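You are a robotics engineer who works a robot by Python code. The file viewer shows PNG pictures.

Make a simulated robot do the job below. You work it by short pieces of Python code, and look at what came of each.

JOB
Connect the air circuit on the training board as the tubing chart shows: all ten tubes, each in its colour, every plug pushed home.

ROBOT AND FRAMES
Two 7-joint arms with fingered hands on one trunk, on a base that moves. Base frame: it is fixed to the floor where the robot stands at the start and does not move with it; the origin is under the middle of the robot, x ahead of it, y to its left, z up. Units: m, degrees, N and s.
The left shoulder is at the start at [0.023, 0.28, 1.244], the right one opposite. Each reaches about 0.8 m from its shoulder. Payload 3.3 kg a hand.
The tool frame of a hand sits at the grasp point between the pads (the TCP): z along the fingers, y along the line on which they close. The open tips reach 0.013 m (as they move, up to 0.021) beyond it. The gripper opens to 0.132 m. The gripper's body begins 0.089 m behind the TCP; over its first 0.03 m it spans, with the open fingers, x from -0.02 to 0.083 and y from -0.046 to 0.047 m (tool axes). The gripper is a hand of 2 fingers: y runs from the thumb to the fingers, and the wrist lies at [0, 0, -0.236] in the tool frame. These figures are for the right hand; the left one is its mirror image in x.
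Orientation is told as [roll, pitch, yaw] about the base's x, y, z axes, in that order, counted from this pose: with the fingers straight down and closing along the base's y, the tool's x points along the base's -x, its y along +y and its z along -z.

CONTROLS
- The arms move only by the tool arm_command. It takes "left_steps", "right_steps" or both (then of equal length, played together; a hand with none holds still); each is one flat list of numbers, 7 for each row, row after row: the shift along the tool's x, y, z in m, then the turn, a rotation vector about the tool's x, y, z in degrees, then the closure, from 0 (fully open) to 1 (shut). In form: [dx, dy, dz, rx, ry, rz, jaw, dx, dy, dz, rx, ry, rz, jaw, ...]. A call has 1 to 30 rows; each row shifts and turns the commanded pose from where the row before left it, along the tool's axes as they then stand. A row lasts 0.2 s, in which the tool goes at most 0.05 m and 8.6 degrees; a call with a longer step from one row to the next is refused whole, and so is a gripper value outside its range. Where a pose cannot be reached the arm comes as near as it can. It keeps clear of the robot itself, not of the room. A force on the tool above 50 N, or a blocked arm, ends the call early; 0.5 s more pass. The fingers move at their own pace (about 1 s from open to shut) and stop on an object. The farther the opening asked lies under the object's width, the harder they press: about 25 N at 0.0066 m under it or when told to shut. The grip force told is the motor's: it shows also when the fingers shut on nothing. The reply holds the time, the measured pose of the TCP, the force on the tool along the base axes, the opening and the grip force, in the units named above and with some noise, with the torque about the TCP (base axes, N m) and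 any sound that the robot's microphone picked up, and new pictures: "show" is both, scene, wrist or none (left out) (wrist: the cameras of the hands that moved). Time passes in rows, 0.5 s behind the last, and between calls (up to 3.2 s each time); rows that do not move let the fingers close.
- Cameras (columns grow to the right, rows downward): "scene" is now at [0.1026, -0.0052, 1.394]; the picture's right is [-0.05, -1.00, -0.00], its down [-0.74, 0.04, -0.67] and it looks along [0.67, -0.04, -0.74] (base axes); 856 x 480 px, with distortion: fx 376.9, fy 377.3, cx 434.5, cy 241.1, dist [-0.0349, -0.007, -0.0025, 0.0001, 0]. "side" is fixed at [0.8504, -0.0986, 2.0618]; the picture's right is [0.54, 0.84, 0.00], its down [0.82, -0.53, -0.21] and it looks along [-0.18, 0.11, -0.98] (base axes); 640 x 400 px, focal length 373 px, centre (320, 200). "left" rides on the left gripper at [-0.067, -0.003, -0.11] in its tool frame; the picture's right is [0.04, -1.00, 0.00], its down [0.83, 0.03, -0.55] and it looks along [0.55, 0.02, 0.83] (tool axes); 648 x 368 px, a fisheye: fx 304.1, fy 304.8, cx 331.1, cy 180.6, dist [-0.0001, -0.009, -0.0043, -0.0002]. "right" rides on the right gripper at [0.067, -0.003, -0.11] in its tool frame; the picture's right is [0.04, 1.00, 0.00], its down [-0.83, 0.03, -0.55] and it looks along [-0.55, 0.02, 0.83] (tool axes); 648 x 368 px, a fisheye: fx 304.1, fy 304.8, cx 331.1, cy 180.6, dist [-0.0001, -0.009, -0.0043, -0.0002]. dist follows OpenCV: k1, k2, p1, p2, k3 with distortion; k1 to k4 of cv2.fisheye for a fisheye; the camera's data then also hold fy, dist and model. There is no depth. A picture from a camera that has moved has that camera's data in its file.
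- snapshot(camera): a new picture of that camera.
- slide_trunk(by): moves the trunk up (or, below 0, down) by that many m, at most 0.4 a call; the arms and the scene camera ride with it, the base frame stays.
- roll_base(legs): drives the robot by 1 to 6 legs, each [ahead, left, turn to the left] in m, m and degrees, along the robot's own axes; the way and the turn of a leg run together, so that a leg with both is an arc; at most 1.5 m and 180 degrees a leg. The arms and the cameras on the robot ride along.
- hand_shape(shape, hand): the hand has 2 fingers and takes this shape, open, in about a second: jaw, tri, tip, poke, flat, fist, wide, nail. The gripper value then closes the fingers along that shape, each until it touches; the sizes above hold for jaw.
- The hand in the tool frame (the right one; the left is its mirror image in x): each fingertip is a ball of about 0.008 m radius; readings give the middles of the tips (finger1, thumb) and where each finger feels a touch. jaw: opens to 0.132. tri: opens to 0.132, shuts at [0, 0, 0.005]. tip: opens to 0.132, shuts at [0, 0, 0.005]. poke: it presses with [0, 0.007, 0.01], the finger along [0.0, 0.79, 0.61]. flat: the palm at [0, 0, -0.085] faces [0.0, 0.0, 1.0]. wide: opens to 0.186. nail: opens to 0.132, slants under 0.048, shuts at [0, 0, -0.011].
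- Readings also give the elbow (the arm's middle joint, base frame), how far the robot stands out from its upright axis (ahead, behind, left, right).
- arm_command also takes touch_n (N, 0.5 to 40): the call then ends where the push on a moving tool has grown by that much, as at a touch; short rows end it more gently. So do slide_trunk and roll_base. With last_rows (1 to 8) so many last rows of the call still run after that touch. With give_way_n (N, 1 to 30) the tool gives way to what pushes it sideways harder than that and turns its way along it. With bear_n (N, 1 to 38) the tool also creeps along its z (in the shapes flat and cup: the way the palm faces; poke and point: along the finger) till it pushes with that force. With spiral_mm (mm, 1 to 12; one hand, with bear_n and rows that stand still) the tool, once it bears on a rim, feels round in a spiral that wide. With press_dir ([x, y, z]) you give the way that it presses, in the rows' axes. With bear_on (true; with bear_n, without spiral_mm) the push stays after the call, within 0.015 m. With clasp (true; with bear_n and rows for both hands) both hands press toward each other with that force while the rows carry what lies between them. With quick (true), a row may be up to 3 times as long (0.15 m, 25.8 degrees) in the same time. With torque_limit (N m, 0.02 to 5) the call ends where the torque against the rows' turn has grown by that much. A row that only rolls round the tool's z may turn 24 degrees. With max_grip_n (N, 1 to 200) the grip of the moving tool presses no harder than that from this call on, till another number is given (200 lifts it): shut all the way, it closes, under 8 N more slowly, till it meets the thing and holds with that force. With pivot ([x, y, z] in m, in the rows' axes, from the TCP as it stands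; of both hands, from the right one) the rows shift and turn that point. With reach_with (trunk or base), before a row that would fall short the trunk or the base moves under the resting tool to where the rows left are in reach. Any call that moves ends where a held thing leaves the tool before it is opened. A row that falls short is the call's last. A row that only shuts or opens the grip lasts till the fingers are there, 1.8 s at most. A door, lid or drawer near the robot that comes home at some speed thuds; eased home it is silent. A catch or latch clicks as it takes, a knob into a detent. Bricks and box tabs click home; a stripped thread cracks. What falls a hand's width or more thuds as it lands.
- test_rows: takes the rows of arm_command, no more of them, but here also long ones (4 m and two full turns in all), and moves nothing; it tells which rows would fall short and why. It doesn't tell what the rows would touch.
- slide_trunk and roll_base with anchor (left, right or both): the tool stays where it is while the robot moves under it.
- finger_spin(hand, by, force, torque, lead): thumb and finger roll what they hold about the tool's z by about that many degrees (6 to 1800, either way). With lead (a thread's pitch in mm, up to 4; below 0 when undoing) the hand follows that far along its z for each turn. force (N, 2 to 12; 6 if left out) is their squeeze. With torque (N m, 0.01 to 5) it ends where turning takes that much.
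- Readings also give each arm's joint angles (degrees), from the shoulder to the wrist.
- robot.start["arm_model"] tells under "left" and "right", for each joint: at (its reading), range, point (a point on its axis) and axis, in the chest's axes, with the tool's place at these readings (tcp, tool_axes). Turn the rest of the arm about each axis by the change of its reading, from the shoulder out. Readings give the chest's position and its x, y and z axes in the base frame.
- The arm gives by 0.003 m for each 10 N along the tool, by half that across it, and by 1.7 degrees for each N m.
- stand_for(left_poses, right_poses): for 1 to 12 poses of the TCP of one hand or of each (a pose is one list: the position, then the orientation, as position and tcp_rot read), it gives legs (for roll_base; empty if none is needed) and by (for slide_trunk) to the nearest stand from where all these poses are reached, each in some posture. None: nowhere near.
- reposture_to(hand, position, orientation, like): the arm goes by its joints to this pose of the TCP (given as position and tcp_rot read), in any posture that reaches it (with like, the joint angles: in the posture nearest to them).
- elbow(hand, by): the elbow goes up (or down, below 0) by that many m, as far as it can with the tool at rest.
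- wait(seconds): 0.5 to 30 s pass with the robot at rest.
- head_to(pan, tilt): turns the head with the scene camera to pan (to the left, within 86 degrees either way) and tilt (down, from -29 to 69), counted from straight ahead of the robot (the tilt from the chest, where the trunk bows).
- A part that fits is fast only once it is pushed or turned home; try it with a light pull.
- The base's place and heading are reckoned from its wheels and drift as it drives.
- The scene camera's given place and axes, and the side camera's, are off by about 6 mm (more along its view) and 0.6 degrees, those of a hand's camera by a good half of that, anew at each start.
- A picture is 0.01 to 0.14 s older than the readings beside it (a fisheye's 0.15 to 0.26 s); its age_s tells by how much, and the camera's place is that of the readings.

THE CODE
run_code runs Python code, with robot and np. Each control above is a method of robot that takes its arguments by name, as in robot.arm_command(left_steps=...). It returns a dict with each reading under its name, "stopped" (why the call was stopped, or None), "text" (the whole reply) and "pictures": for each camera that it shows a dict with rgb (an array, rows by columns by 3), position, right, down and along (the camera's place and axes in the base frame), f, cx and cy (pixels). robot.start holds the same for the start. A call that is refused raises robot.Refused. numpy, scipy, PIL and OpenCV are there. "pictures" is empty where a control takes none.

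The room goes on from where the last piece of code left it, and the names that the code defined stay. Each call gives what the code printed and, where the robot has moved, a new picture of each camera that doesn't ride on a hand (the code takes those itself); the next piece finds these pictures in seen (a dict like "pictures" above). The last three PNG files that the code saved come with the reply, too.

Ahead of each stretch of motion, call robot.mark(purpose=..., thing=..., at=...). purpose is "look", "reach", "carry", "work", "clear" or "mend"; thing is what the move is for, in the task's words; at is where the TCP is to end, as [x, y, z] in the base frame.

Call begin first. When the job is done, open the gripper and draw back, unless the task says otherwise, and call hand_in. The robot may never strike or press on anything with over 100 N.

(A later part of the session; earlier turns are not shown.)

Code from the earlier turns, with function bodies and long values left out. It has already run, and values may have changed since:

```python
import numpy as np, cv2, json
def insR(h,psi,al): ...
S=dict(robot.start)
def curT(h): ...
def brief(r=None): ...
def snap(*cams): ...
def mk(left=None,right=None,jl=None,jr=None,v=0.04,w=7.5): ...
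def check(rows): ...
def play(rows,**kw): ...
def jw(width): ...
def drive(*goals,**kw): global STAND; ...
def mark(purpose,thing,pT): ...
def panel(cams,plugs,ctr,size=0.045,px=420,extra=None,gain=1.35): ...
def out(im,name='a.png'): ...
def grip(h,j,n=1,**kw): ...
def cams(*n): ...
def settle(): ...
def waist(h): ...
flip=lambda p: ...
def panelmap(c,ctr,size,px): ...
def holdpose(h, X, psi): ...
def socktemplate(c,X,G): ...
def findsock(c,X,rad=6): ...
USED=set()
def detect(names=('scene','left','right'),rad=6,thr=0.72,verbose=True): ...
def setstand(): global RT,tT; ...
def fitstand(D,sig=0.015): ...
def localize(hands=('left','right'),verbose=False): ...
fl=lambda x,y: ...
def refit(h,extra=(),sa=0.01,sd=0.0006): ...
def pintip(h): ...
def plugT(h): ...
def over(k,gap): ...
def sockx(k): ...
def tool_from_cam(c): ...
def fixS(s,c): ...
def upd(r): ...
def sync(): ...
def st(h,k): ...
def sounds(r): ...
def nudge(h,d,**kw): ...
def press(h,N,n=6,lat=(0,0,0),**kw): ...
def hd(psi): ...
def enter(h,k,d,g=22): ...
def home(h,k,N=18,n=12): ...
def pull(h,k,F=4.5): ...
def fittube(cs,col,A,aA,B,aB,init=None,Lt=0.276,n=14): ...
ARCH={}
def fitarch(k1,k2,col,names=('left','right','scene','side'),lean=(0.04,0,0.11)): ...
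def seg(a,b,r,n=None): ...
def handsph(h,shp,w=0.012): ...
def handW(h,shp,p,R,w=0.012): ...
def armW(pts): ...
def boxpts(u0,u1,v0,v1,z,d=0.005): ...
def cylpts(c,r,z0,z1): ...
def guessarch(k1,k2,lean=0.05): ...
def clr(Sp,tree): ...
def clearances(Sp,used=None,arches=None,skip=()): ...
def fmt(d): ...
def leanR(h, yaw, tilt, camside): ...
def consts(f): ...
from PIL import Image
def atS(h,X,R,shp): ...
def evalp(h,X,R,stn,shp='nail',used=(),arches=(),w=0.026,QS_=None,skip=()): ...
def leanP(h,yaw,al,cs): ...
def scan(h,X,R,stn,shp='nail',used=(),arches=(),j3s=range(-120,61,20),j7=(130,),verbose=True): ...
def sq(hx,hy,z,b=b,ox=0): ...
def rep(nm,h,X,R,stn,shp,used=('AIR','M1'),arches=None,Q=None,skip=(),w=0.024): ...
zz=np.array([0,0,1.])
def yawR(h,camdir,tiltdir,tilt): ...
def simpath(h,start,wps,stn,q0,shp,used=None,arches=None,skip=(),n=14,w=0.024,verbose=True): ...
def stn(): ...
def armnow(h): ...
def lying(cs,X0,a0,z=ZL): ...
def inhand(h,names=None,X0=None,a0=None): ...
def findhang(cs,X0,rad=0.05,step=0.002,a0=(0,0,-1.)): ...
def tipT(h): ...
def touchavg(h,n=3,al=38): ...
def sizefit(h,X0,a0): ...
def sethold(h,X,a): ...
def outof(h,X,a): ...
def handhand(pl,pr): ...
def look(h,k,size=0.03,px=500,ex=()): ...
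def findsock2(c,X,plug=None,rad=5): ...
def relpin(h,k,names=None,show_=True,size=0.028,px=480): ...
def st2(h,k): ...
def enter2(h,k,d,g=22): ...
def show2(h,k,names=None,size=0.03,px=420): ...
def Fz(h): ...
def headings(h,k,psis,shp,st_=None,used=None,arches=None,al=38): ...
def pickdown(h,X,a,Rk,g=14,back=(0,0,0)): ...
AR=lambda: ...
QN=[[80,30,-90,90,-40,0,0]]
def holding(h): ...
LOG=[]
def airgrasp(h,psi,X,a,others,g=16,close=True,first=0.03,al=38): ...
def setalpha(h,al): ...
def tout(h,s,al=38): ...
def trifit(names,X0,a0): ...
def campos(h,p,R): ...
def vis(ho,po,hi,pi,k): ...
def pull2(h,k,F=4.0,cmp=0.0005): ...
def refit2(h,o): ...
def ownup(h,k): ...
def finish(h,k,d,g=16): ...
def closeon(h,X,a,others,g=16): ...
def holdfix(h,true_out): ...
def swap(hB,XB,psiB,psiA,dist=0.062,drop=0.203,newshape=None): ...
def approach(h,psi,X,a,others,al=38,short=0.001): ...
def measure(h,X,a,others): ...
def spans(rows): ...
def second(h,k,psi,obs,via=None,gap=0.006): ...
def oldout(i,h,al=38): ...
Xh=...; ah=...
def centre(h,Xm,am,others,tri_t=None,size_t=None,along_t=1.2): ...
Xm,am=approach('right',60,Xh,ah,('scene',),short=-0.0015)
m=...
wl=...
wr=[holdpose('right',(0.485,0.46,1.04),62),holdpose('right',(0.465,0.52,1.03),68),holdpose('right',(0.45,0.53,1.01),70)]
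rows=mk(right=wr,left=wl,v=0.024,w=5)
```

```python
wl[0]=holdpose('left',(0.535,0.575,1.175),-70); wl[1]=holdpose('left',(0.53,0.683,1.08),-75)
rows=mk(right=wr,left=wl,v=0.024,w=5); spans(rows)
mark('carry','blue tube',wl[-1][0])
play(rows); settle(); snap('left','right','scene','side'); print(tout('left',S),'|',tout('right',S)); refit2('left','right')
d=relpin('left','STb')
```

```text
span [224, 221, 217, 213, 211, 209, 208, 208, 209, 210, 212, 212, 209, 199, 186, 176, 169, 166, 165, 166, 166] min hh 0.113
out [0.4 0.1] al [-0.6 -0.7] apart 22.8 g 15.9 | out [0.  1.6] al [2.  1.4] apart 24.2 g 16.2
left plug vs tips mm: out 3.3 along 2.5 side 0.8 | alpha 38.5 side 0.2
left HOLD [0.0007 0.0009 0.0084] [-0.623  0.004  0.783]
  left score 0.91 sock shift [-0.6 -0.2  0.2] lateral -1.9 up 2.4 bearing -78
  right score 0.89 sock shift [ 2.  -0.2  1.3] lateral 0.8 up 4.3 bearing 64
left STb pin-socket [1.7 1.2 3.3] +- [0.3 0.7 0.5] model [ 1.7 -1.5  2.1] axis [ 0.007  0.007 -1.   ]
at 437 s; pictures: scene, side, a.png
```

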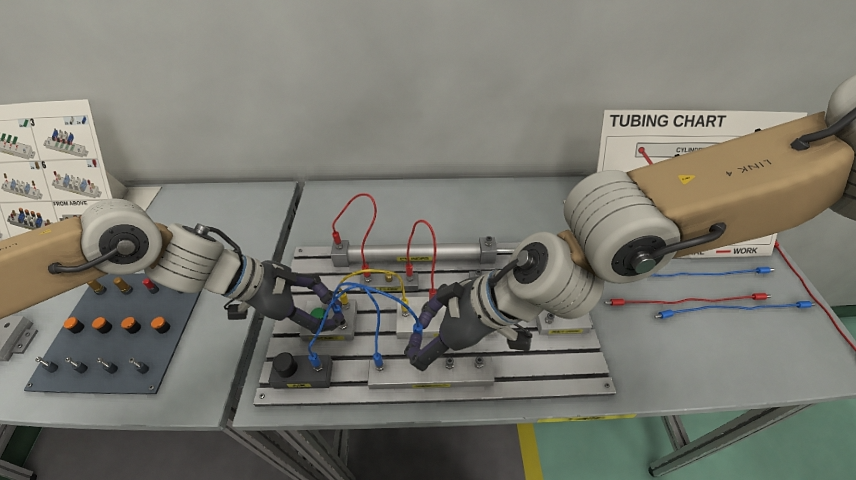

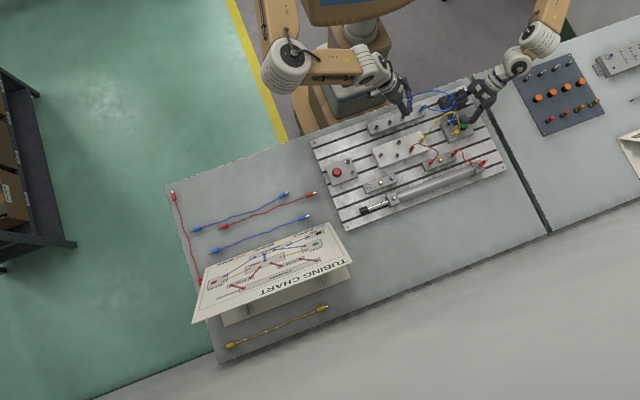

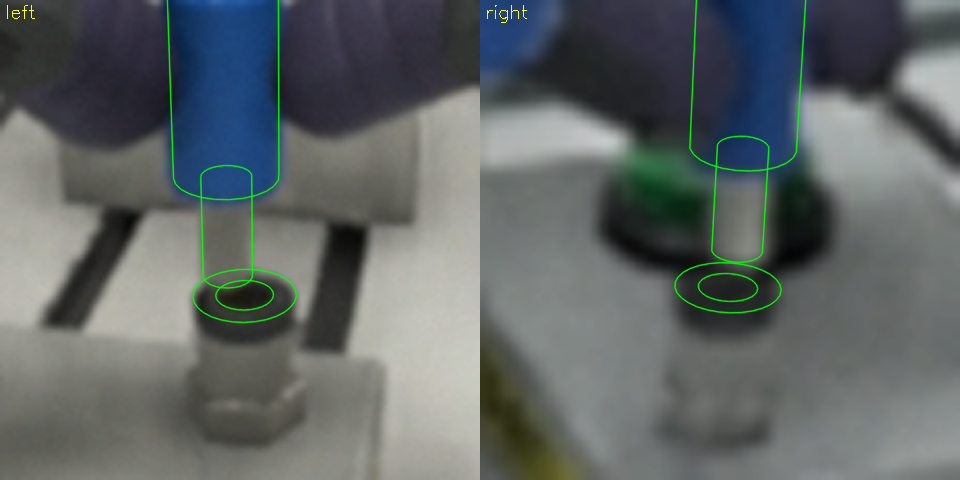

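```python
print(finish('left','STb',np.array([0.0018,0.0008,0.0032])))
```

```text
STOP stopped in row 8 (left hand): the force on the tool changed by as much as was asked; the commanded pose now lies on the row's line, as far along as the tool got
left STb pin-socket [ 0.8 -0.7 -3.2] F [ 0.6  0.4 -0.1] g 16.1 w 0.0095 touch [[0.0001, 0.0064, 0.0034], [0.0001, -0.0057, 0.0044]] heard None
own view: lateral 0.2 depth -4.4 score 0.80
heard snap None
left pin-socket mm [  3.3  -4.8 -15.7] F [-0.6686  1.1003 12.53  ] w 0.0104 g 16.1 touch [[0.0003, 0.0071, 0.0041], [-0.0001, -0.0064, 0.0045]]
out [0.4 0.1] al [-0.7 -0.1] apart 22.8 g 16.1 [-1.1, 2.0, 18.7]
pull STb F0 18.7 -> -3.8 heard None
True
at 444 s; pictures: scene, side, a.png, b.png
```

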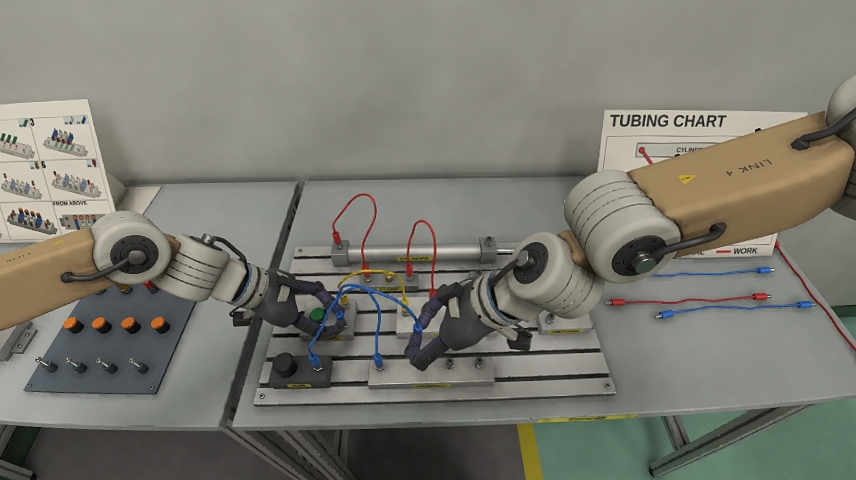

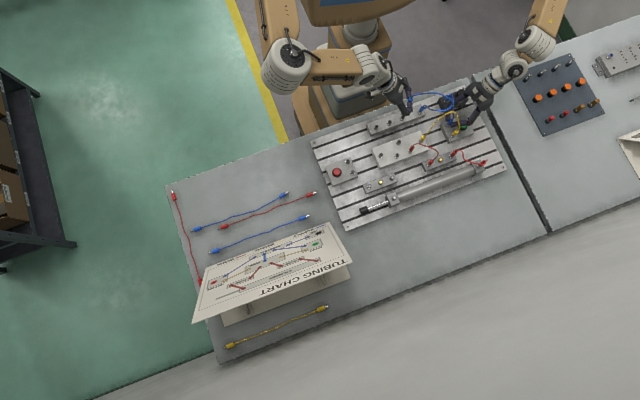

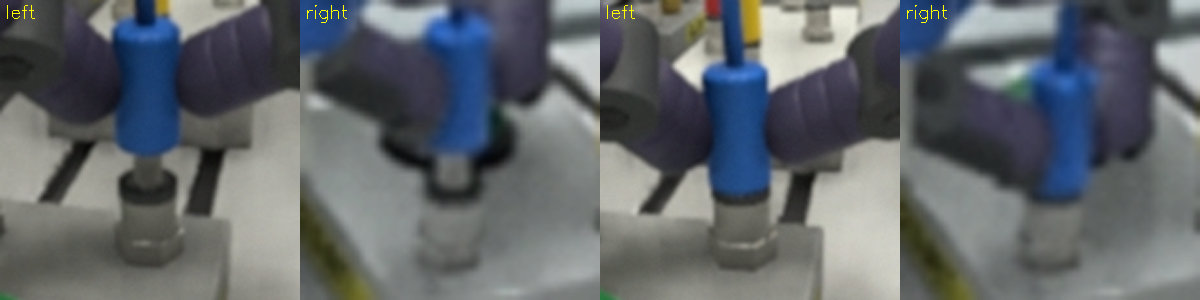

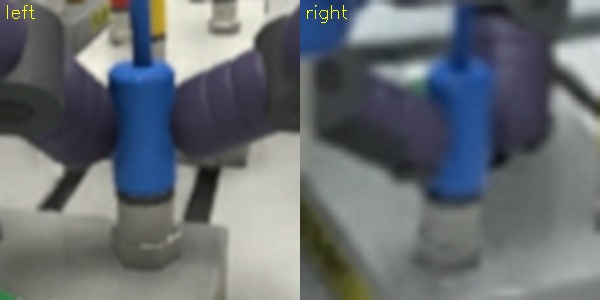

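```python
p,R=curT('left')
obs=[(p-0.012*hd(-75)+0.014*zz,R),(np.array([0.527,0.705,0.995]),insR('left',-82,38))]
print(fmt(clearances(handW('left','jaw',*obs[-1],0.022),None,AR())))
d=second('right','M2',68,obs)
```

```text
wall 402 chart 553 board 84 plugs 64 tubes 28
out [0.9 2.4] al [1.7 0.8] apart 24.2 g 16.8
right plug vs tips mm: out -0.8 along -0.6 side -0.6 | alpha 36.4 side -1.8
right HOLD [ 0.0001 -0.0014 -0.012 ] [ 0.593 -0.031  0.804]
  right score 0.91 sock shift [ 1.4 -0.1  0.7] lateral -1.2 up 4.6 bearing 69
  left score 0.82 sock shift [ 0.8 -0.1 -0.2] lateral 10.5 up 30.0 bearing -104
right M2 pin-socket [ -9.4 -19.3  16.8] +- [0.4 1.1 0.6] model [ 0.1 -0.3  6.1] axis [ 0.033  0.017 -0.999]
at 448 s; pictures: scene, side, a.png
```

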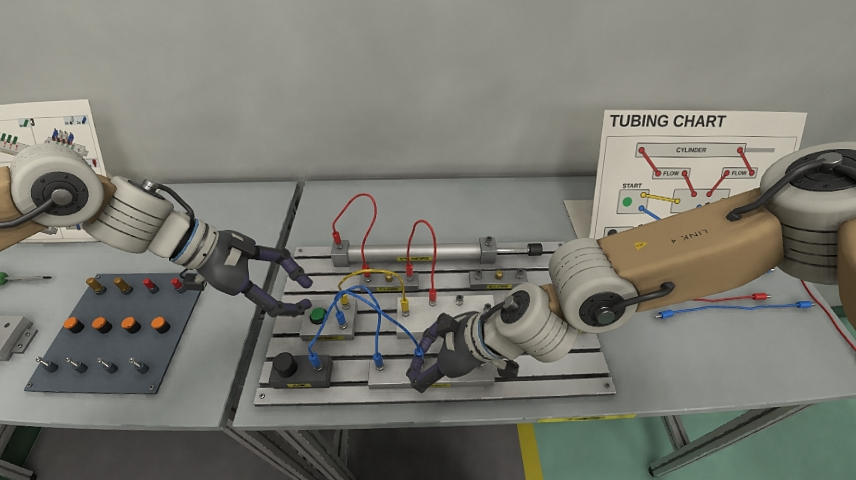

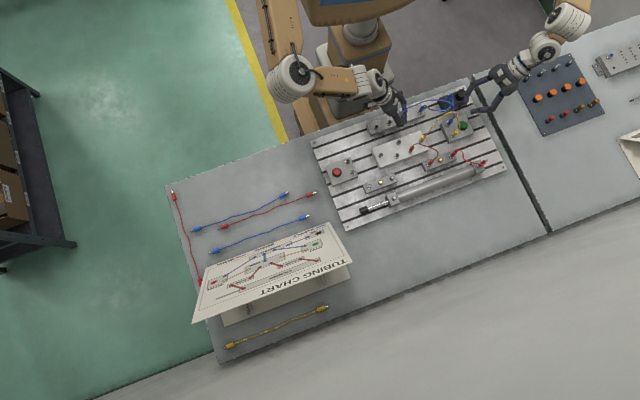

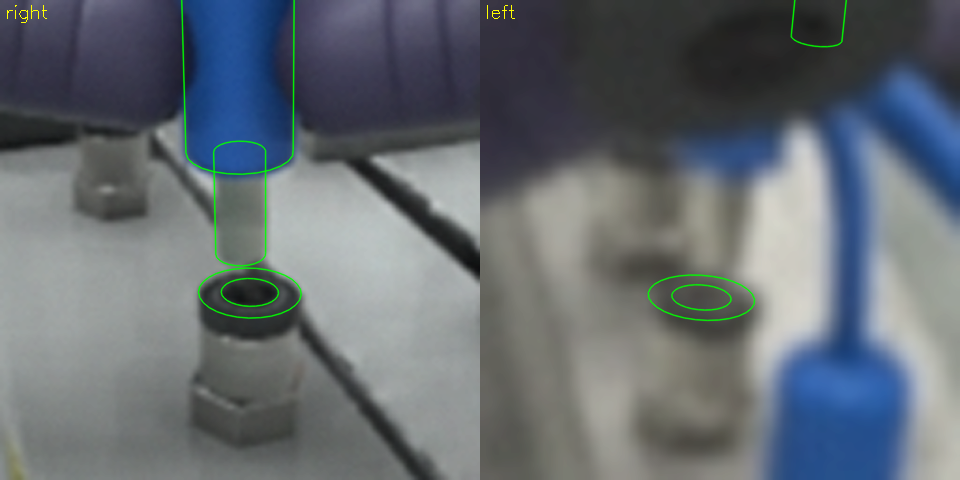

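```python
print(finish('right','M2',np.array([-0.0012,-0.0001,0.0054]),g=17))
```

```text
STOP stopped in row 8 (right hand): the force on the tool changed by as much as was asked; the commanded pose now lies on the row's line, as far along as the tool got
right M2 pin-socket [-0.3 -0.5 -3.8] F [-0.2 -0.9 -1. ] g 17.1 w 0.0074 touch [[0.0011, 0.0049, -0.006], [0.0002, -0.0081, -0.0099]] heard None
own view: lateral -0.1 depth -4.0 score 0.81
heard snap None
right pin-socket mm [  3.4   0.5 -14.9] F [-0.7475 -2.4337 12.38  ] w 0.0106 g 17.4 touch [[0.0018, 0.0042, -0.0068], [0.0016, -0.0087, -0.0079]]
out [1.7 1.3] al [5.3 3.7] apart 24.0 g 17.4 [-2.7, -2.6, 15.6]
pull M2 F0 15.6 -> -2.3 heard None
True
at 454 s; pictures: scene, side, a.png, b.png
```

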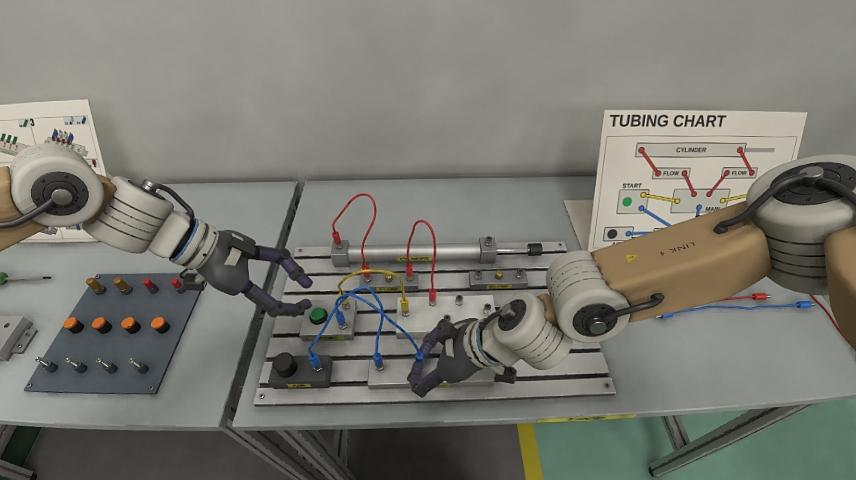

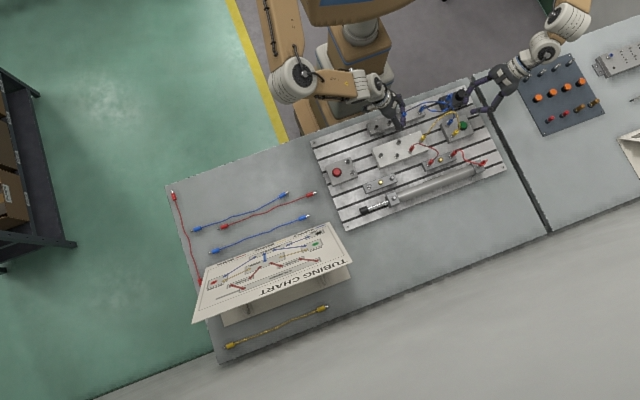

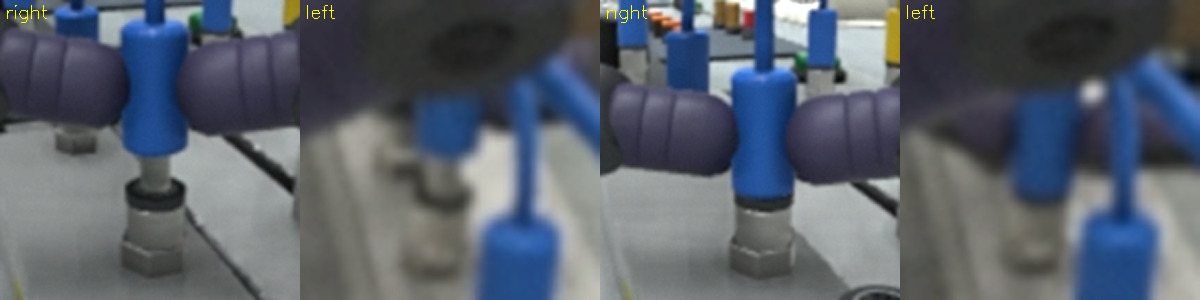

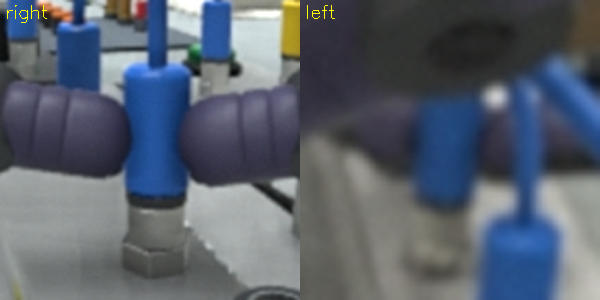

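```python
ARCH[('STb','M2')]=guessarch('STb','M2',0.0)
N3=(0.19,0.27,5,1.324)
headings('right','CR',(45,60,75),'nail',N3); headings('left','FRo',(-45,-30,-15),'jaw',N3)
headings('left','CR',(-60,-45,-30),'jaw',N3); headings('right','FRo',(45,60),'nail',N3)
U2=list(USED)+['CR','FRo']; A2=AR()+[guessarch('CR','FRo',0.05)]
headings('left','FRi',(-25,-10,5),'jaw',N3,U2,A2); headings('right','MArr',(75,90),'jaw',N3,U2,A2); headings('right','MArr',(80,90),'nail',N3,U2,A2)
kw=dict(used=list(USED),arches=AR())
rep('R1l','right',[0.582,0.148,0.859],yawR('right',90,90,6),N3,'nail',Q=[[60,60,-80,90,-70,0,110]],**kw)
rep('R0','right',[0.427,-0.276,0.859],yawR('right',180,0,6),N3,'nail',Q=QN,**kw)
for st_ in ((0.235,0.06,45,1.244),(0.235,0.06,55,1.244),(0.235,0.06,50,1.15)):
    rep('Y2r','right',[0.936,-0.247,0.859],insR('right',56,42),st_,'nail',Q=QN,**kw)
```

```text
right CR 45 e0.000 [ 60  -7 -75  51 -36 -34 -16] | H board 20 plugs 41 tubes 100 | A tubes 161 chart 167
right CR 60 e0.000 [ 64  -7 -78  43 -40 -16 -26] | H board 20 plugs 40 tubes 110 | A tubes 184 chart 138
right CR 75 e0.000 [  72  -13 -102   27  -36   16  -24] | H board 20 plugs 42 tubes 124 | A tubes 203 chart 106
left FRo -45 e0.000 [ 53  23 -76  91 -42 -34 -14] | H board 19 plugs 27 tubes 56 | A tubes 54 chart 308
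left FRo -30 e0.000 [ 51  19 -77  94 -40 -50  -1] | H board 17 plugs 27 tubes 79 | A tubes 75 chart 303
left FRo -15 e0.000 [ 51  14 -78  93 -44 -63  17] | H board 15 plugs 31 tubes 96 | A tubes 84 chart 291
left CR -60 e0.000 [ 66  22 -80  66 -47  -2 -32] | H board 20 plugs 49 tubes 6 | A tubes 12 chart 327
left CR -45 e0.000 [ 62  25 -76  78 -44 -19 -17] | H board 20 plugs 41 tubes 9 | A tubes 17 chart 321
left CR -30 e0.000 [ 59  23 -75  84 -43 -35  -3] | H board 20 plugs 45 tubes 20 | A tubes 35 chart 308
right FRo 45 e0.000 [ 51   9 -77  81 -36 -46 -10] | H board 19 plugs 44 tubes 135 | A tubes 215 chart 191
right FRo 60 e0.000 [ 54  11 -77  77 -40 -31 -21] | H board 15 plugs 37 tubes 148 | A tubes 231 chart 165
left FRi -25 e0.000 [ 49  32 -75 102 -39 -48   0] | H board 16 plugs 35 tubes 5 | A tubes 54 chart 354
left FRi -10 e0.000 [ 50  26 -77 101 -45 -62  20] | H board 14 plugs 36 tubes 25 | A tubes 77 chart 335
left FRi 5 e0.000 [ 42  17 -65  96 -54 -77  29] | H board 14 plugs 28 tubes 30 | A tubes 82 chart 311
right MArr 75 e0.000 [ 57  -7 -80  65 -44 -26 -25] | H board 20 plugs 19 tubes 38 | A tubes 109 chart 215
right MArr 90 e0.000 [ 64 -10 -84  53 -47  -7 -36] | H board 20 plugs 22 tubes 42 | A tubes 80 chart 196
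right MArr 80 e0.000 [ 58 -10 -80  56 -44 -20 -33] | H board 21 plugs 17 tubes 40 | A tubes 90 chart 206
right MArr 90 e0.000 [ 62 -13 -84  47 -46  -6 -40] | H board 21 plugs 21 tubes 41 | A tubes 72 chart 196
R1l      err 0.000 [ 64  20 -86  77 -72 -20 147] elb [ 0.5  -0.06  1.2 ] | H wall 337 chart 54 board 57 plugs 94 tubes 273 | A wall 315 chart 142 board 161 plugs 189 tubes 321
R0       err 0.000 [ 25  92 -76 100 -32  -8  10] elb [ 0.28 -0.3   1.31] | H wall 514 chart 238 board 425 plugs 518 tubes 731 | A wall 520 chart 300 board 474 plugs 539 tubes 630
Y2r      err 0.000 [  9  87 -78  52  28  39   7] elb [ 0.66 -0.32  1.2 ] | H wall 4 chart 77 board 463 plugs 603 tubes 789 | A wall 72 chart 67 board 450 plugs 490 tubes 620
Y2r      err 0.000 [ 124  116 -138   45  -48   39  -58] elb [ 0.65 -0.3   1.17] | H wall 4 chart 77 board 463 plugs 603 tubes 789 | A wall 72 chart 51 board 422 plugs 457 tubes 578
Y2r      err 0.000 [  69  112 -108   71  -13   42  -19] elb [ 0.63 -0.34  1.17] | H wall 4 chart 77 board 463 plugs 603 tubes 789 | A wall 72 chart 53 board 370 plugs 418 tubes 574
at 454 s; pictures: none, as the robot has not moved
```

```python
p,R=curT('right')
wr=[(p-0.012*hd(68)+0.012*zz,R),(p-0.06*hd(68)+0.06*zz,yawR('right',235,65,36)),(np.array([0.47,0.39,1.06]),yawR('right',165,65,26))]
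p,R=curT('left')
wl=[(p+[0,0.005,0.06],R),(np.array([0.505,0.68,1.12]),insR('left',-52,38))]
q=simpath('right',curT('right'),wr,stn(),S['right_joint angles'],'nail',n=4,arches=AR(),skip=('M2',))
rows=mk(right=wr,left=wl,jr=jw(0.024),jl=jw(0.028),v=0.03,w=8); print(len(rows['right'])); check(rows)
mark('clear','blue plug',wr[-1][0]); grip('right',jw(0.022),n=1); play(rows)
snap('scene','side','left','right')
COL='red'; mark('reach','near red tube',(0.582,0.148,0.86))
drive((0.19,0.27,5)); settle(); snap('scene','side','left','right'); localize(); brief()
XR1,aR1=lying(cams('scene','side'),np.array([0.582,0.148,0.857]),np.array([0,1.,0])); print(XR1,aR1)
```

```text
[0.455 0.537 0.903] e0.000 [  66   22 -101  100  -31  -25  -10] | H wall 476 chart 357 board 19 plugs 29 tubes 10 | A wall 506 chart 350 board 146 plugs 134 tubes 129
[0.432 0.454 0.992] e0.000 [ 73  36 -87 125 -59 -29  39] | H wall 515 chart 341 board 105 plugs 88 tubes 86 | A wall 531 chart 404 board 258 plugs 250 tubes 246
[0.44  0.408 1.041] e0.000 [ 82  41 -81 130 -70 -16  74] | H wall 517 chart 342 board 153 plugs 141 tubes 142 | A wall 531 chart 414 board 319 plugs 311 tubes 301
[0.47 0.39 1.06] e0.000 [ 86  41 -79 120 -73  -6  93] | H wall 481 chart 338 board 175 plugs 164 tubes 156 | A wall 497 chart 388 board 331 plugs 323 tubes 300
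14
14 rows: every row is in reach
left fingertips at the last pose, as now bent (base frame): [[0.617, 0.543, 1.117], [0.651, 0.56, 1.117]]
right fingertips at the last pose, as now bent (base frame): [[0.543, 0.282, 1.076], [0.534, 0.262, 1.066]]
base [0.191 0.273 5.303] None
scene inliers 7 of 7 shift [-1.   4.6] -0.04
with hands [-0.  -0.1] -0.08
t 461.9 stopped: None
left T [0.5938 0.4498 1.1203] z [ 0.41 -0.45 -0.79] F [0.3, -0.5, -1.0] w 0.0271 g 0.0 q [ 85  48 -71 124 -69  -8  20]
right T [0.5799 0.159  1.0604] z [ 0.15  0.41 -0.9 ] F [-0.1, 0.4, 0.3] w 0.0245 g 0.0 q [ 109   40 -112  122  -49   -1   98]
[0.5814 0.1478 0.857 ] [-0.0068  1.      0.    ]
at 462 s; pictures: scene, side
```

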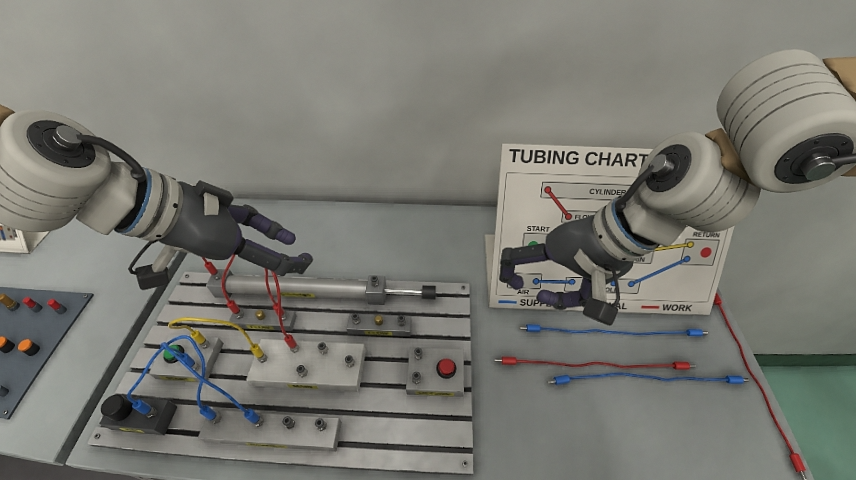

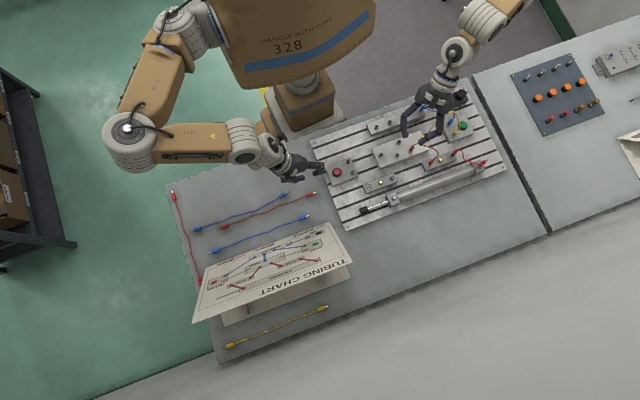

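```python
def hoverpick(h,X0,a0,Rk,wps,tol=0.008,bias=(0,0,0),Rk2=None,up=0.035):
    Xk=atS(h,X0+.002*zz,Rk,'nail')
    rows=mk(**{h:wps+[(Xk+up*zz,Rk)],'j'+h[0]:jw(0.024)},v=0.035,w=8); check(rows)
    mark('reach',COL+' tube on the table',Xk); play(rows); settle(); snap(h)
    X,a=lying(cams(h),X0,a0); print('plug',X,a,'tips',tipT(h),S[h+'_joint angles'])
    if np.linalg.norm(X-X0)>tol or a@a0<0.97:
        out(panel(cams(h),[(X,a)],X,size=0.06,px=400)); print('NOT PICKED'); return False,X,a
    return pickdown(h,X+np.array(bias),a,Rk if Rk2 is None else Rk2),X,a
Rk=yawR('right',91,91,7)
ok,X,a=hoverpick('right',XR1,aR1,Rk,[(np.array([0.582,0.15,0.96]),yawR('right',115,85,12))])
```

```text
12 rows: every row is in reach
right fingertips at the last pose, as now bent (base frame): [[0.625, 0.019, 0.896], [0.585, 0.026, 0.896]]
plug [0.583  0.1502 0.857 ] [-0.002  1.     0.   ] tips [0.5845 0.1489 0.8954] [85.5, 19.3, -115.0, 91.3, -56.7, -3.7, 165.4]
clear wall 336 chart 54 board 54 plugs 95 tubes 272
STOP stopped in row 6 (right hand): the force on the tool changed by as much as was asked; the commanded pose now lies on the row's line, as far along as the tool got
right t 468.9 w 0.0241 g 0.1 tips [[-0.0009, 0.0201, -0.0107], [0.0003, -0.022, -0.0105]] touch [[-0.004, 0.0149, -0.0025], [-0.0049, -0.015, -0.0033]] F [-0.4, 0.4, 3.3] T [0.584  0.1515 0.8462]
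plug-tips along -1.3 side -0.2
right t 469.8 w 0.0107 g 6.2 tips [[-0.0003, 0.0123, -0.0104], [-0.0005, -0.0135, -0.0112]] touch [[-0.0015, 0.0067, -0.0077], [-0.002, -0.0072, -0.008]] F [0.04, 0.16, 2.27] T [0.584  0.1513 0.8461]
right t 472.4 w 0.0074 g 14.2 tips [[-0.0002, 0.0104, -0.0107], [0.0006, -0.013, -0.0116]] touch [[0.0, 0.0054, -0.0093], [-0.0002, -0.0073, -0.0108]] F [0.11, 0.19, 0.04] T [0.5826 0.1499 0.8616]
right plug vs tips mm: out -3.0 along 2.0 side -0.6 | alpha 93.1 side 0.6
at 472 s; pictures: scene, side, a.png
```

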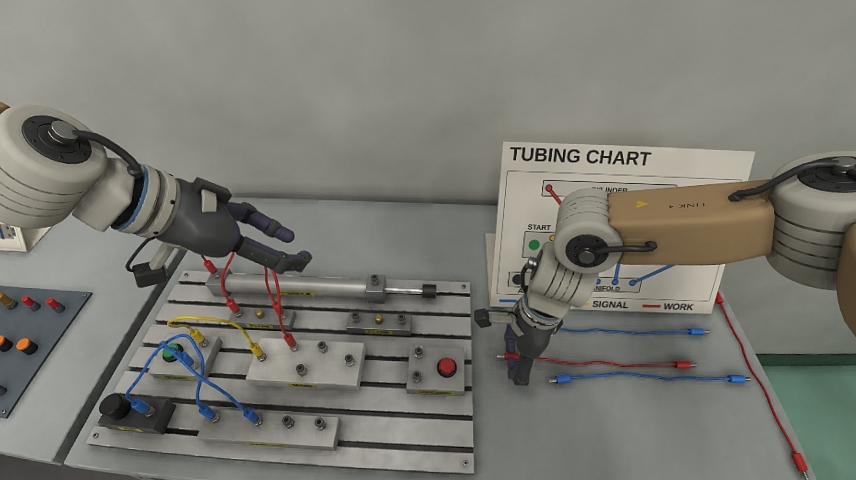

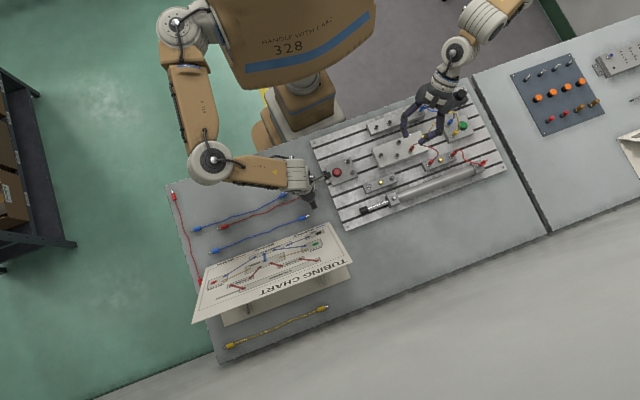

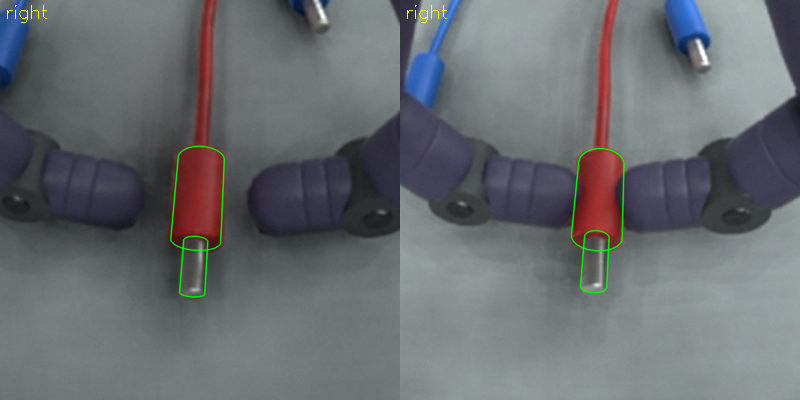

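```python
def tohandover(wr,wl,Xexp,rad=0.036):
    rows=mk(right=wr,left=wl,v=0.026,w=6.5); check(rows)
    mark('carry',COL+' tube',wr[-1][0])
    play(rows); upd(robot.wait(seconds=1.0)); snap('left','right','scene'); print(tout('right',S,90))
    cs=cams('left','right','scene')
    Xh,ah=findhang(cs,np.array(Xexp),rad=rad); print(Xh,ah)
    Image.fromarray(panel(cs,[(Xh,ah)],Xh,size=0.04,px=280)).save('b.png')
    return Xh,ah
wr=[(np.array([0.585,0.14,0.97]),yawR('right',97,80,12)),(np.array([0.592,0.105,1.12]),yawR('right',126,62,22)),(np.array([0.596,0.13,1.215]),yawR('right',180,56,24)),(np.array([0.60,0.21,1.245]),insR('right',55,22))]
wl=[(np.array([0.595,0.37,1.09]),insR('left',-46,38)),(np.array([0.605,0.30,1.008]),insR('left',-45,38))]
q=simpath('left',curT('left'),wl,stn(),S['left_joint angles'],'jaw',n=3,w=0.028,arches=AR())
Xh,ah=tohandover(wr,wl,(0.65,0.255,1.002))
```

```text
[0.593 0.451 1.122] e0.000 [ 86  47 -70 124 -70  -8  21] | H wall 361 chart 334 board 220 plugs 185 tubes 80 | A wall 428 chart 485 board 320 plugs 309 tubes 214
[0.595 0.362 1.085] e0.000 [ 85  29 -77 120 -69 -22  32] | H wall 361 chart 256 board 180 plugs 175 tubes 109 | A wall 429 chart 411 board 303 plugs 283 tubes 198
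[0.605 0.3   1.008] e0.000 [ 72  18 -80 106 -62 -36  21] | H wall 352 chart 181 board 106 plugs 98 tubes 115 | A wall 406 chart 338 board 245 plugs 221 tubes 132
29 rows: every row is in reach
left fingertips at the last pose, as now bent (base frame): [[0.639, 0.151, 1.003], [0.675, 0.176, 1.003]]
right fingertips at the last pose, as now bent (base frame): [[0.623, 0.085, 1.256], [0.638, 0.068, 1.257]]
out [1.7 0.8] al [ 0.8 -0.6] apart 23.4 g 13.5
[0.6516 0.2586 1.0061] [ 0.0144 -0.0599 -0.9981]
at 482 s; pictures: scene, side, b.png
```

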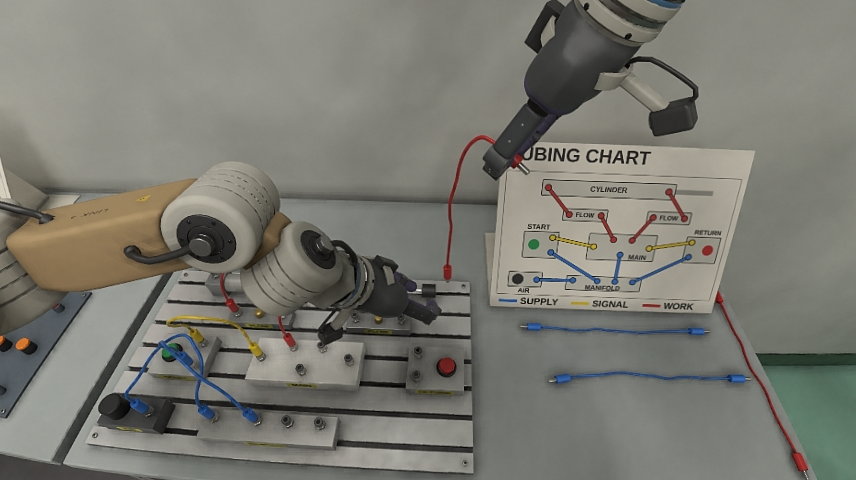

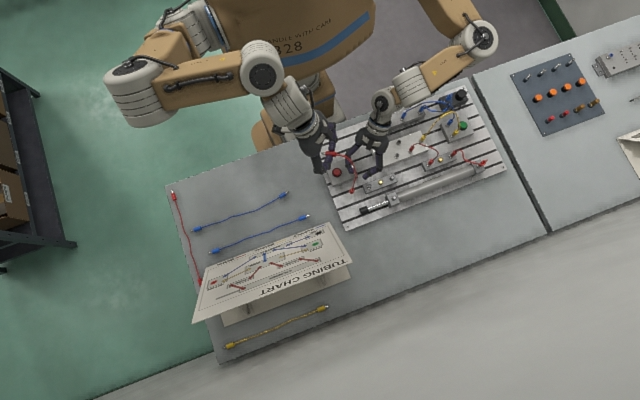

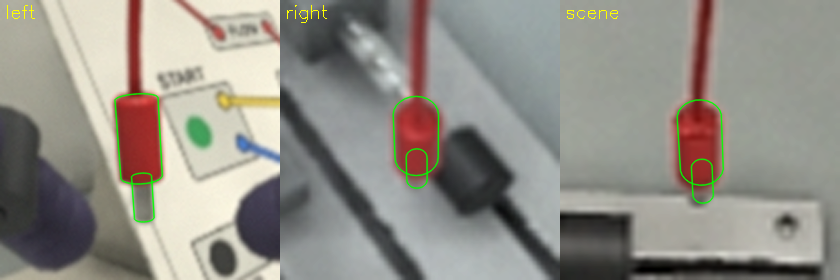

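```python
Xm,am=approach('left',-45,Xh,ah,('right','scene'),short=0.0015)
if centre('left',Xm,am,('right','scene'),size_t=-1.9):
    m=closeon('left',Xm,am,('right','scene')); print(LOG[-1])
```

```text
left plug vs tips mm: out 0.1 along 0.8 side 0.3 | alpha 38.2 side -0.2
multi 0.1 tri -0.5 size -0.9 | along 0.4 side 0.3
errors [1.] along 0.4
errors [0.2] along 0.6
left touch out [[-1.6, 0.4], [-1.3, -0.8]] mean -0.8 apart 23.9 g 16.2
closed: out -1.1 along -0.1 side 0.3
left HOLD [-0.0013  0.      0.0033] [-0.619 -0.004  0.786]
('left', 'red', 'jaw', 0.0, -1.7, -1.1, -0.8)
at 487 s; pictures: scene, side, a.png
```

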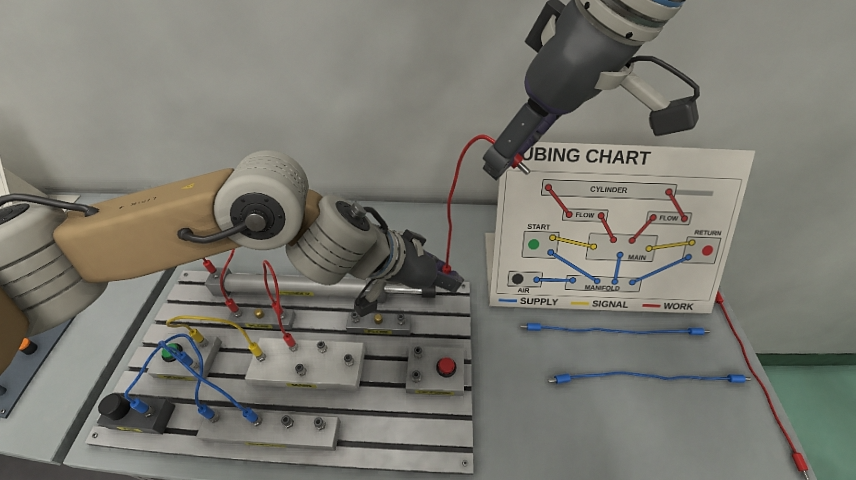

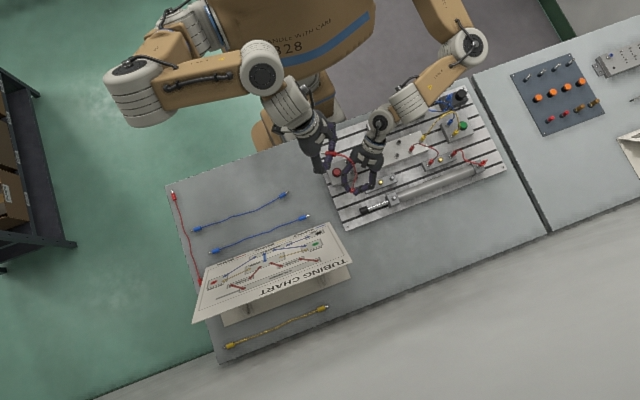

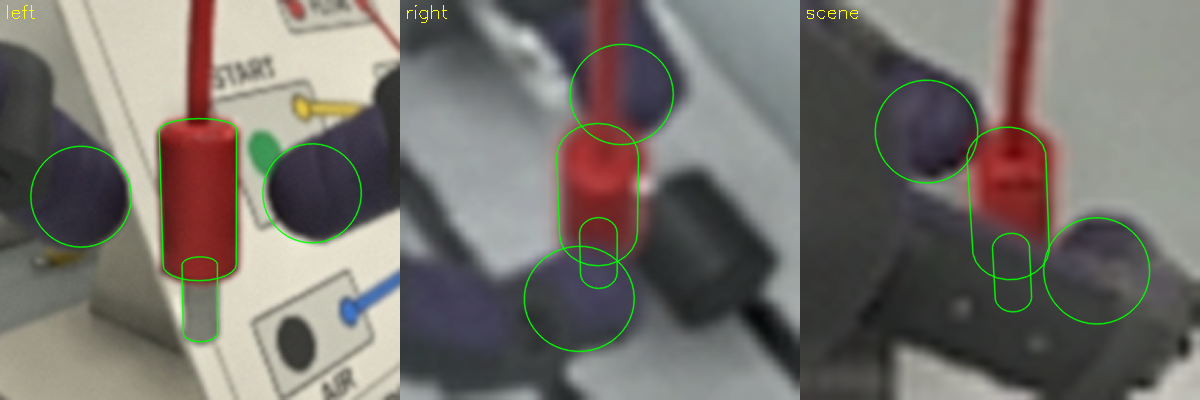

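```python
def tmean(h,al=38):
    sx=1 if h=='right' else -1; t=S[h+'_touch']
    if t is None or any(x is None for x in t): return np.nan
    return float(np.mean((np.array(t,float)-np.array(S[h+'_fingertips']))@np.array([-sx*np.cos(np.radians(al)),0,np.sin(np.radians(al))]))*1e3)
def holding(h):
    ok=S[h+'_grip_width']>0.004 and S[h+'_touch'] is not None and not S.get('stopped')
    if ok and S[h+'_shape']=='jaw': ok=-1.4<tmean(h)<2.2
    return ok
holdfix('left',-1.4)
r_=swap('left',(0.655,0.31,1.21),-42,55)
if r_: Xh,ah=r_
```

```text
left HOLD [-0.0015  0.      0.003 ] [-0.619 -0.004  0.786]
hh [np.float64(0.086), np.float64(0.106)]
13 rows: every row is in reach
left fingertips at the last pose, as now bent (base frame): [[0.7, 0.157, 1.21], [0.718, 0.171, 1.211]]
right fingertips at the last pose, as now bent (base frame): [[0.654, 0.131, 1.006], [0.669, 0.114, 1.007]]
out [-1.3  0.1] al [-0.1 -0.6] apart 23.9 g 16.0 | out [0.5 0.8] al [0.1 0.2] apart 21.7 g 14.5
[0.6292 0.2685 0.9988] [ 0.1526  0.0676 -0.986 ] tips [0.6197 0.2588 1.0073]
at 494 s; pictures: scene, side, a.png
```

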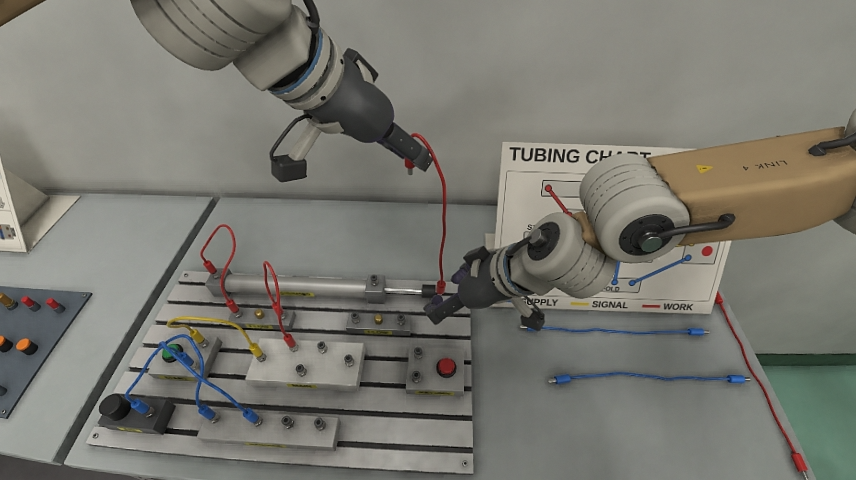

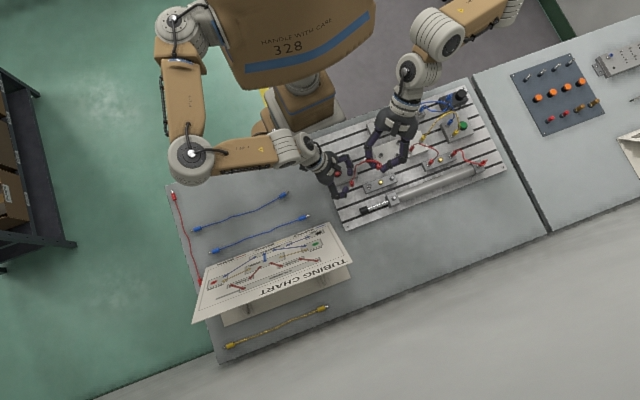

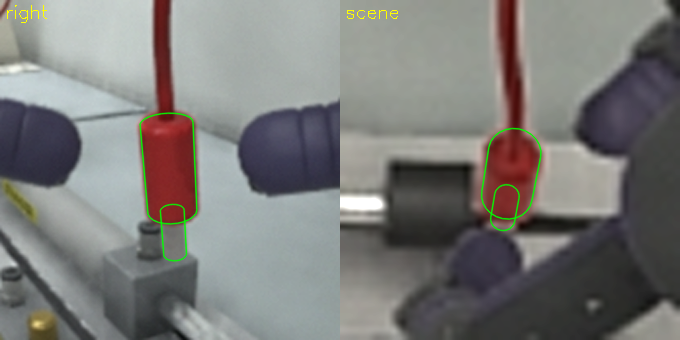

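```python
Xm,am=approach('right',55,Xh,ah,('scene',),short=-0.002)
if centre('right',Xm,am,('scene',),tri_t=-1.0):
    m=closeon('right',Xm,am,('scene',)); print(LOG[-1],tout('left',S)); holdfix('right',m*1.5-0.7)
    wr=[holdpose('right',(0.63,0.315,0.975),55),holdpose('right',over('FRo',0.006),55)]
    wl=[holdpose('left',(0.69,0.38,1.10),-36),holdpose('left',(0.70,0.405,0.99),-33)]
    vis('left',wl[-1],'right',wr[-1],'FRo')
    q=simpath('left',curT('left'),wl,stn(),S['left_joint angles'],'jaw',n=4,w=0.012,arches=AR())
    rows=mk(right=wr,left=wl,v=0.024,w=5); check(rows); spans(rows)
```

```text
right plug vs tips mm: out -3.0 along 0.6 side -0.7 | alpha 37.5 side 0.0
multi -3.0 tri -2.7 size -2.5 | along 0.8 side -0.7
errors [-1.7] along 0.8
errors [1.7] along 0.9
at 497 s; pictures: scene, side, a.png
```

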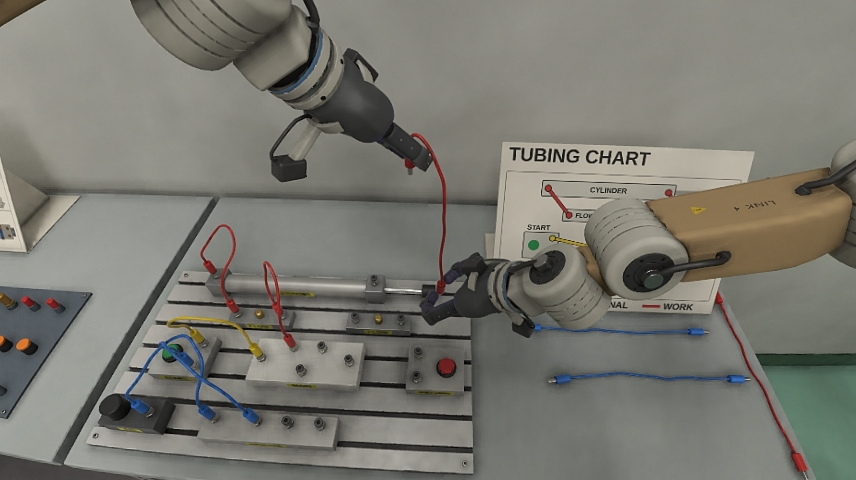

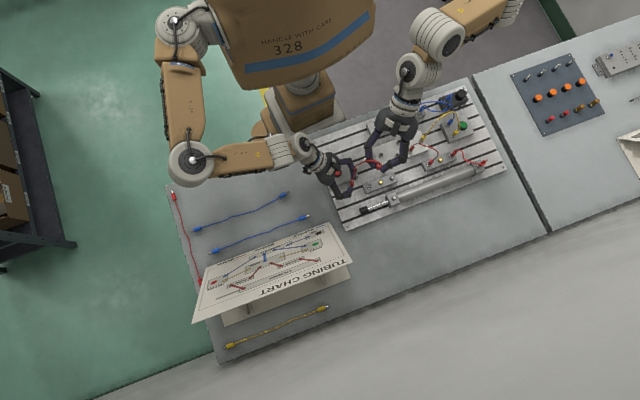

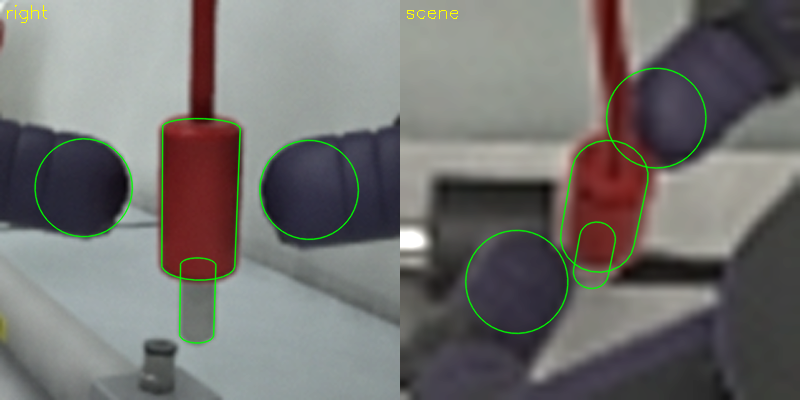

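```python
settle(); snap('right','scene'); Xm,am=measure('right',Xm,am,('scene',)); print(Xm,tipT('right'))
```

```text
right plug vs tips mm: out 0.4 along 1.2 side -0.6 | alpha 37.4 side -0.0
multi 0.4 tri 0.6 size -0.2 | along 0.9 side -0.6
[0.6292 0.2684 0.9997] [0.6283 0.2683 1.0007]
at 498 s; pictures: scene, side, a.png
```

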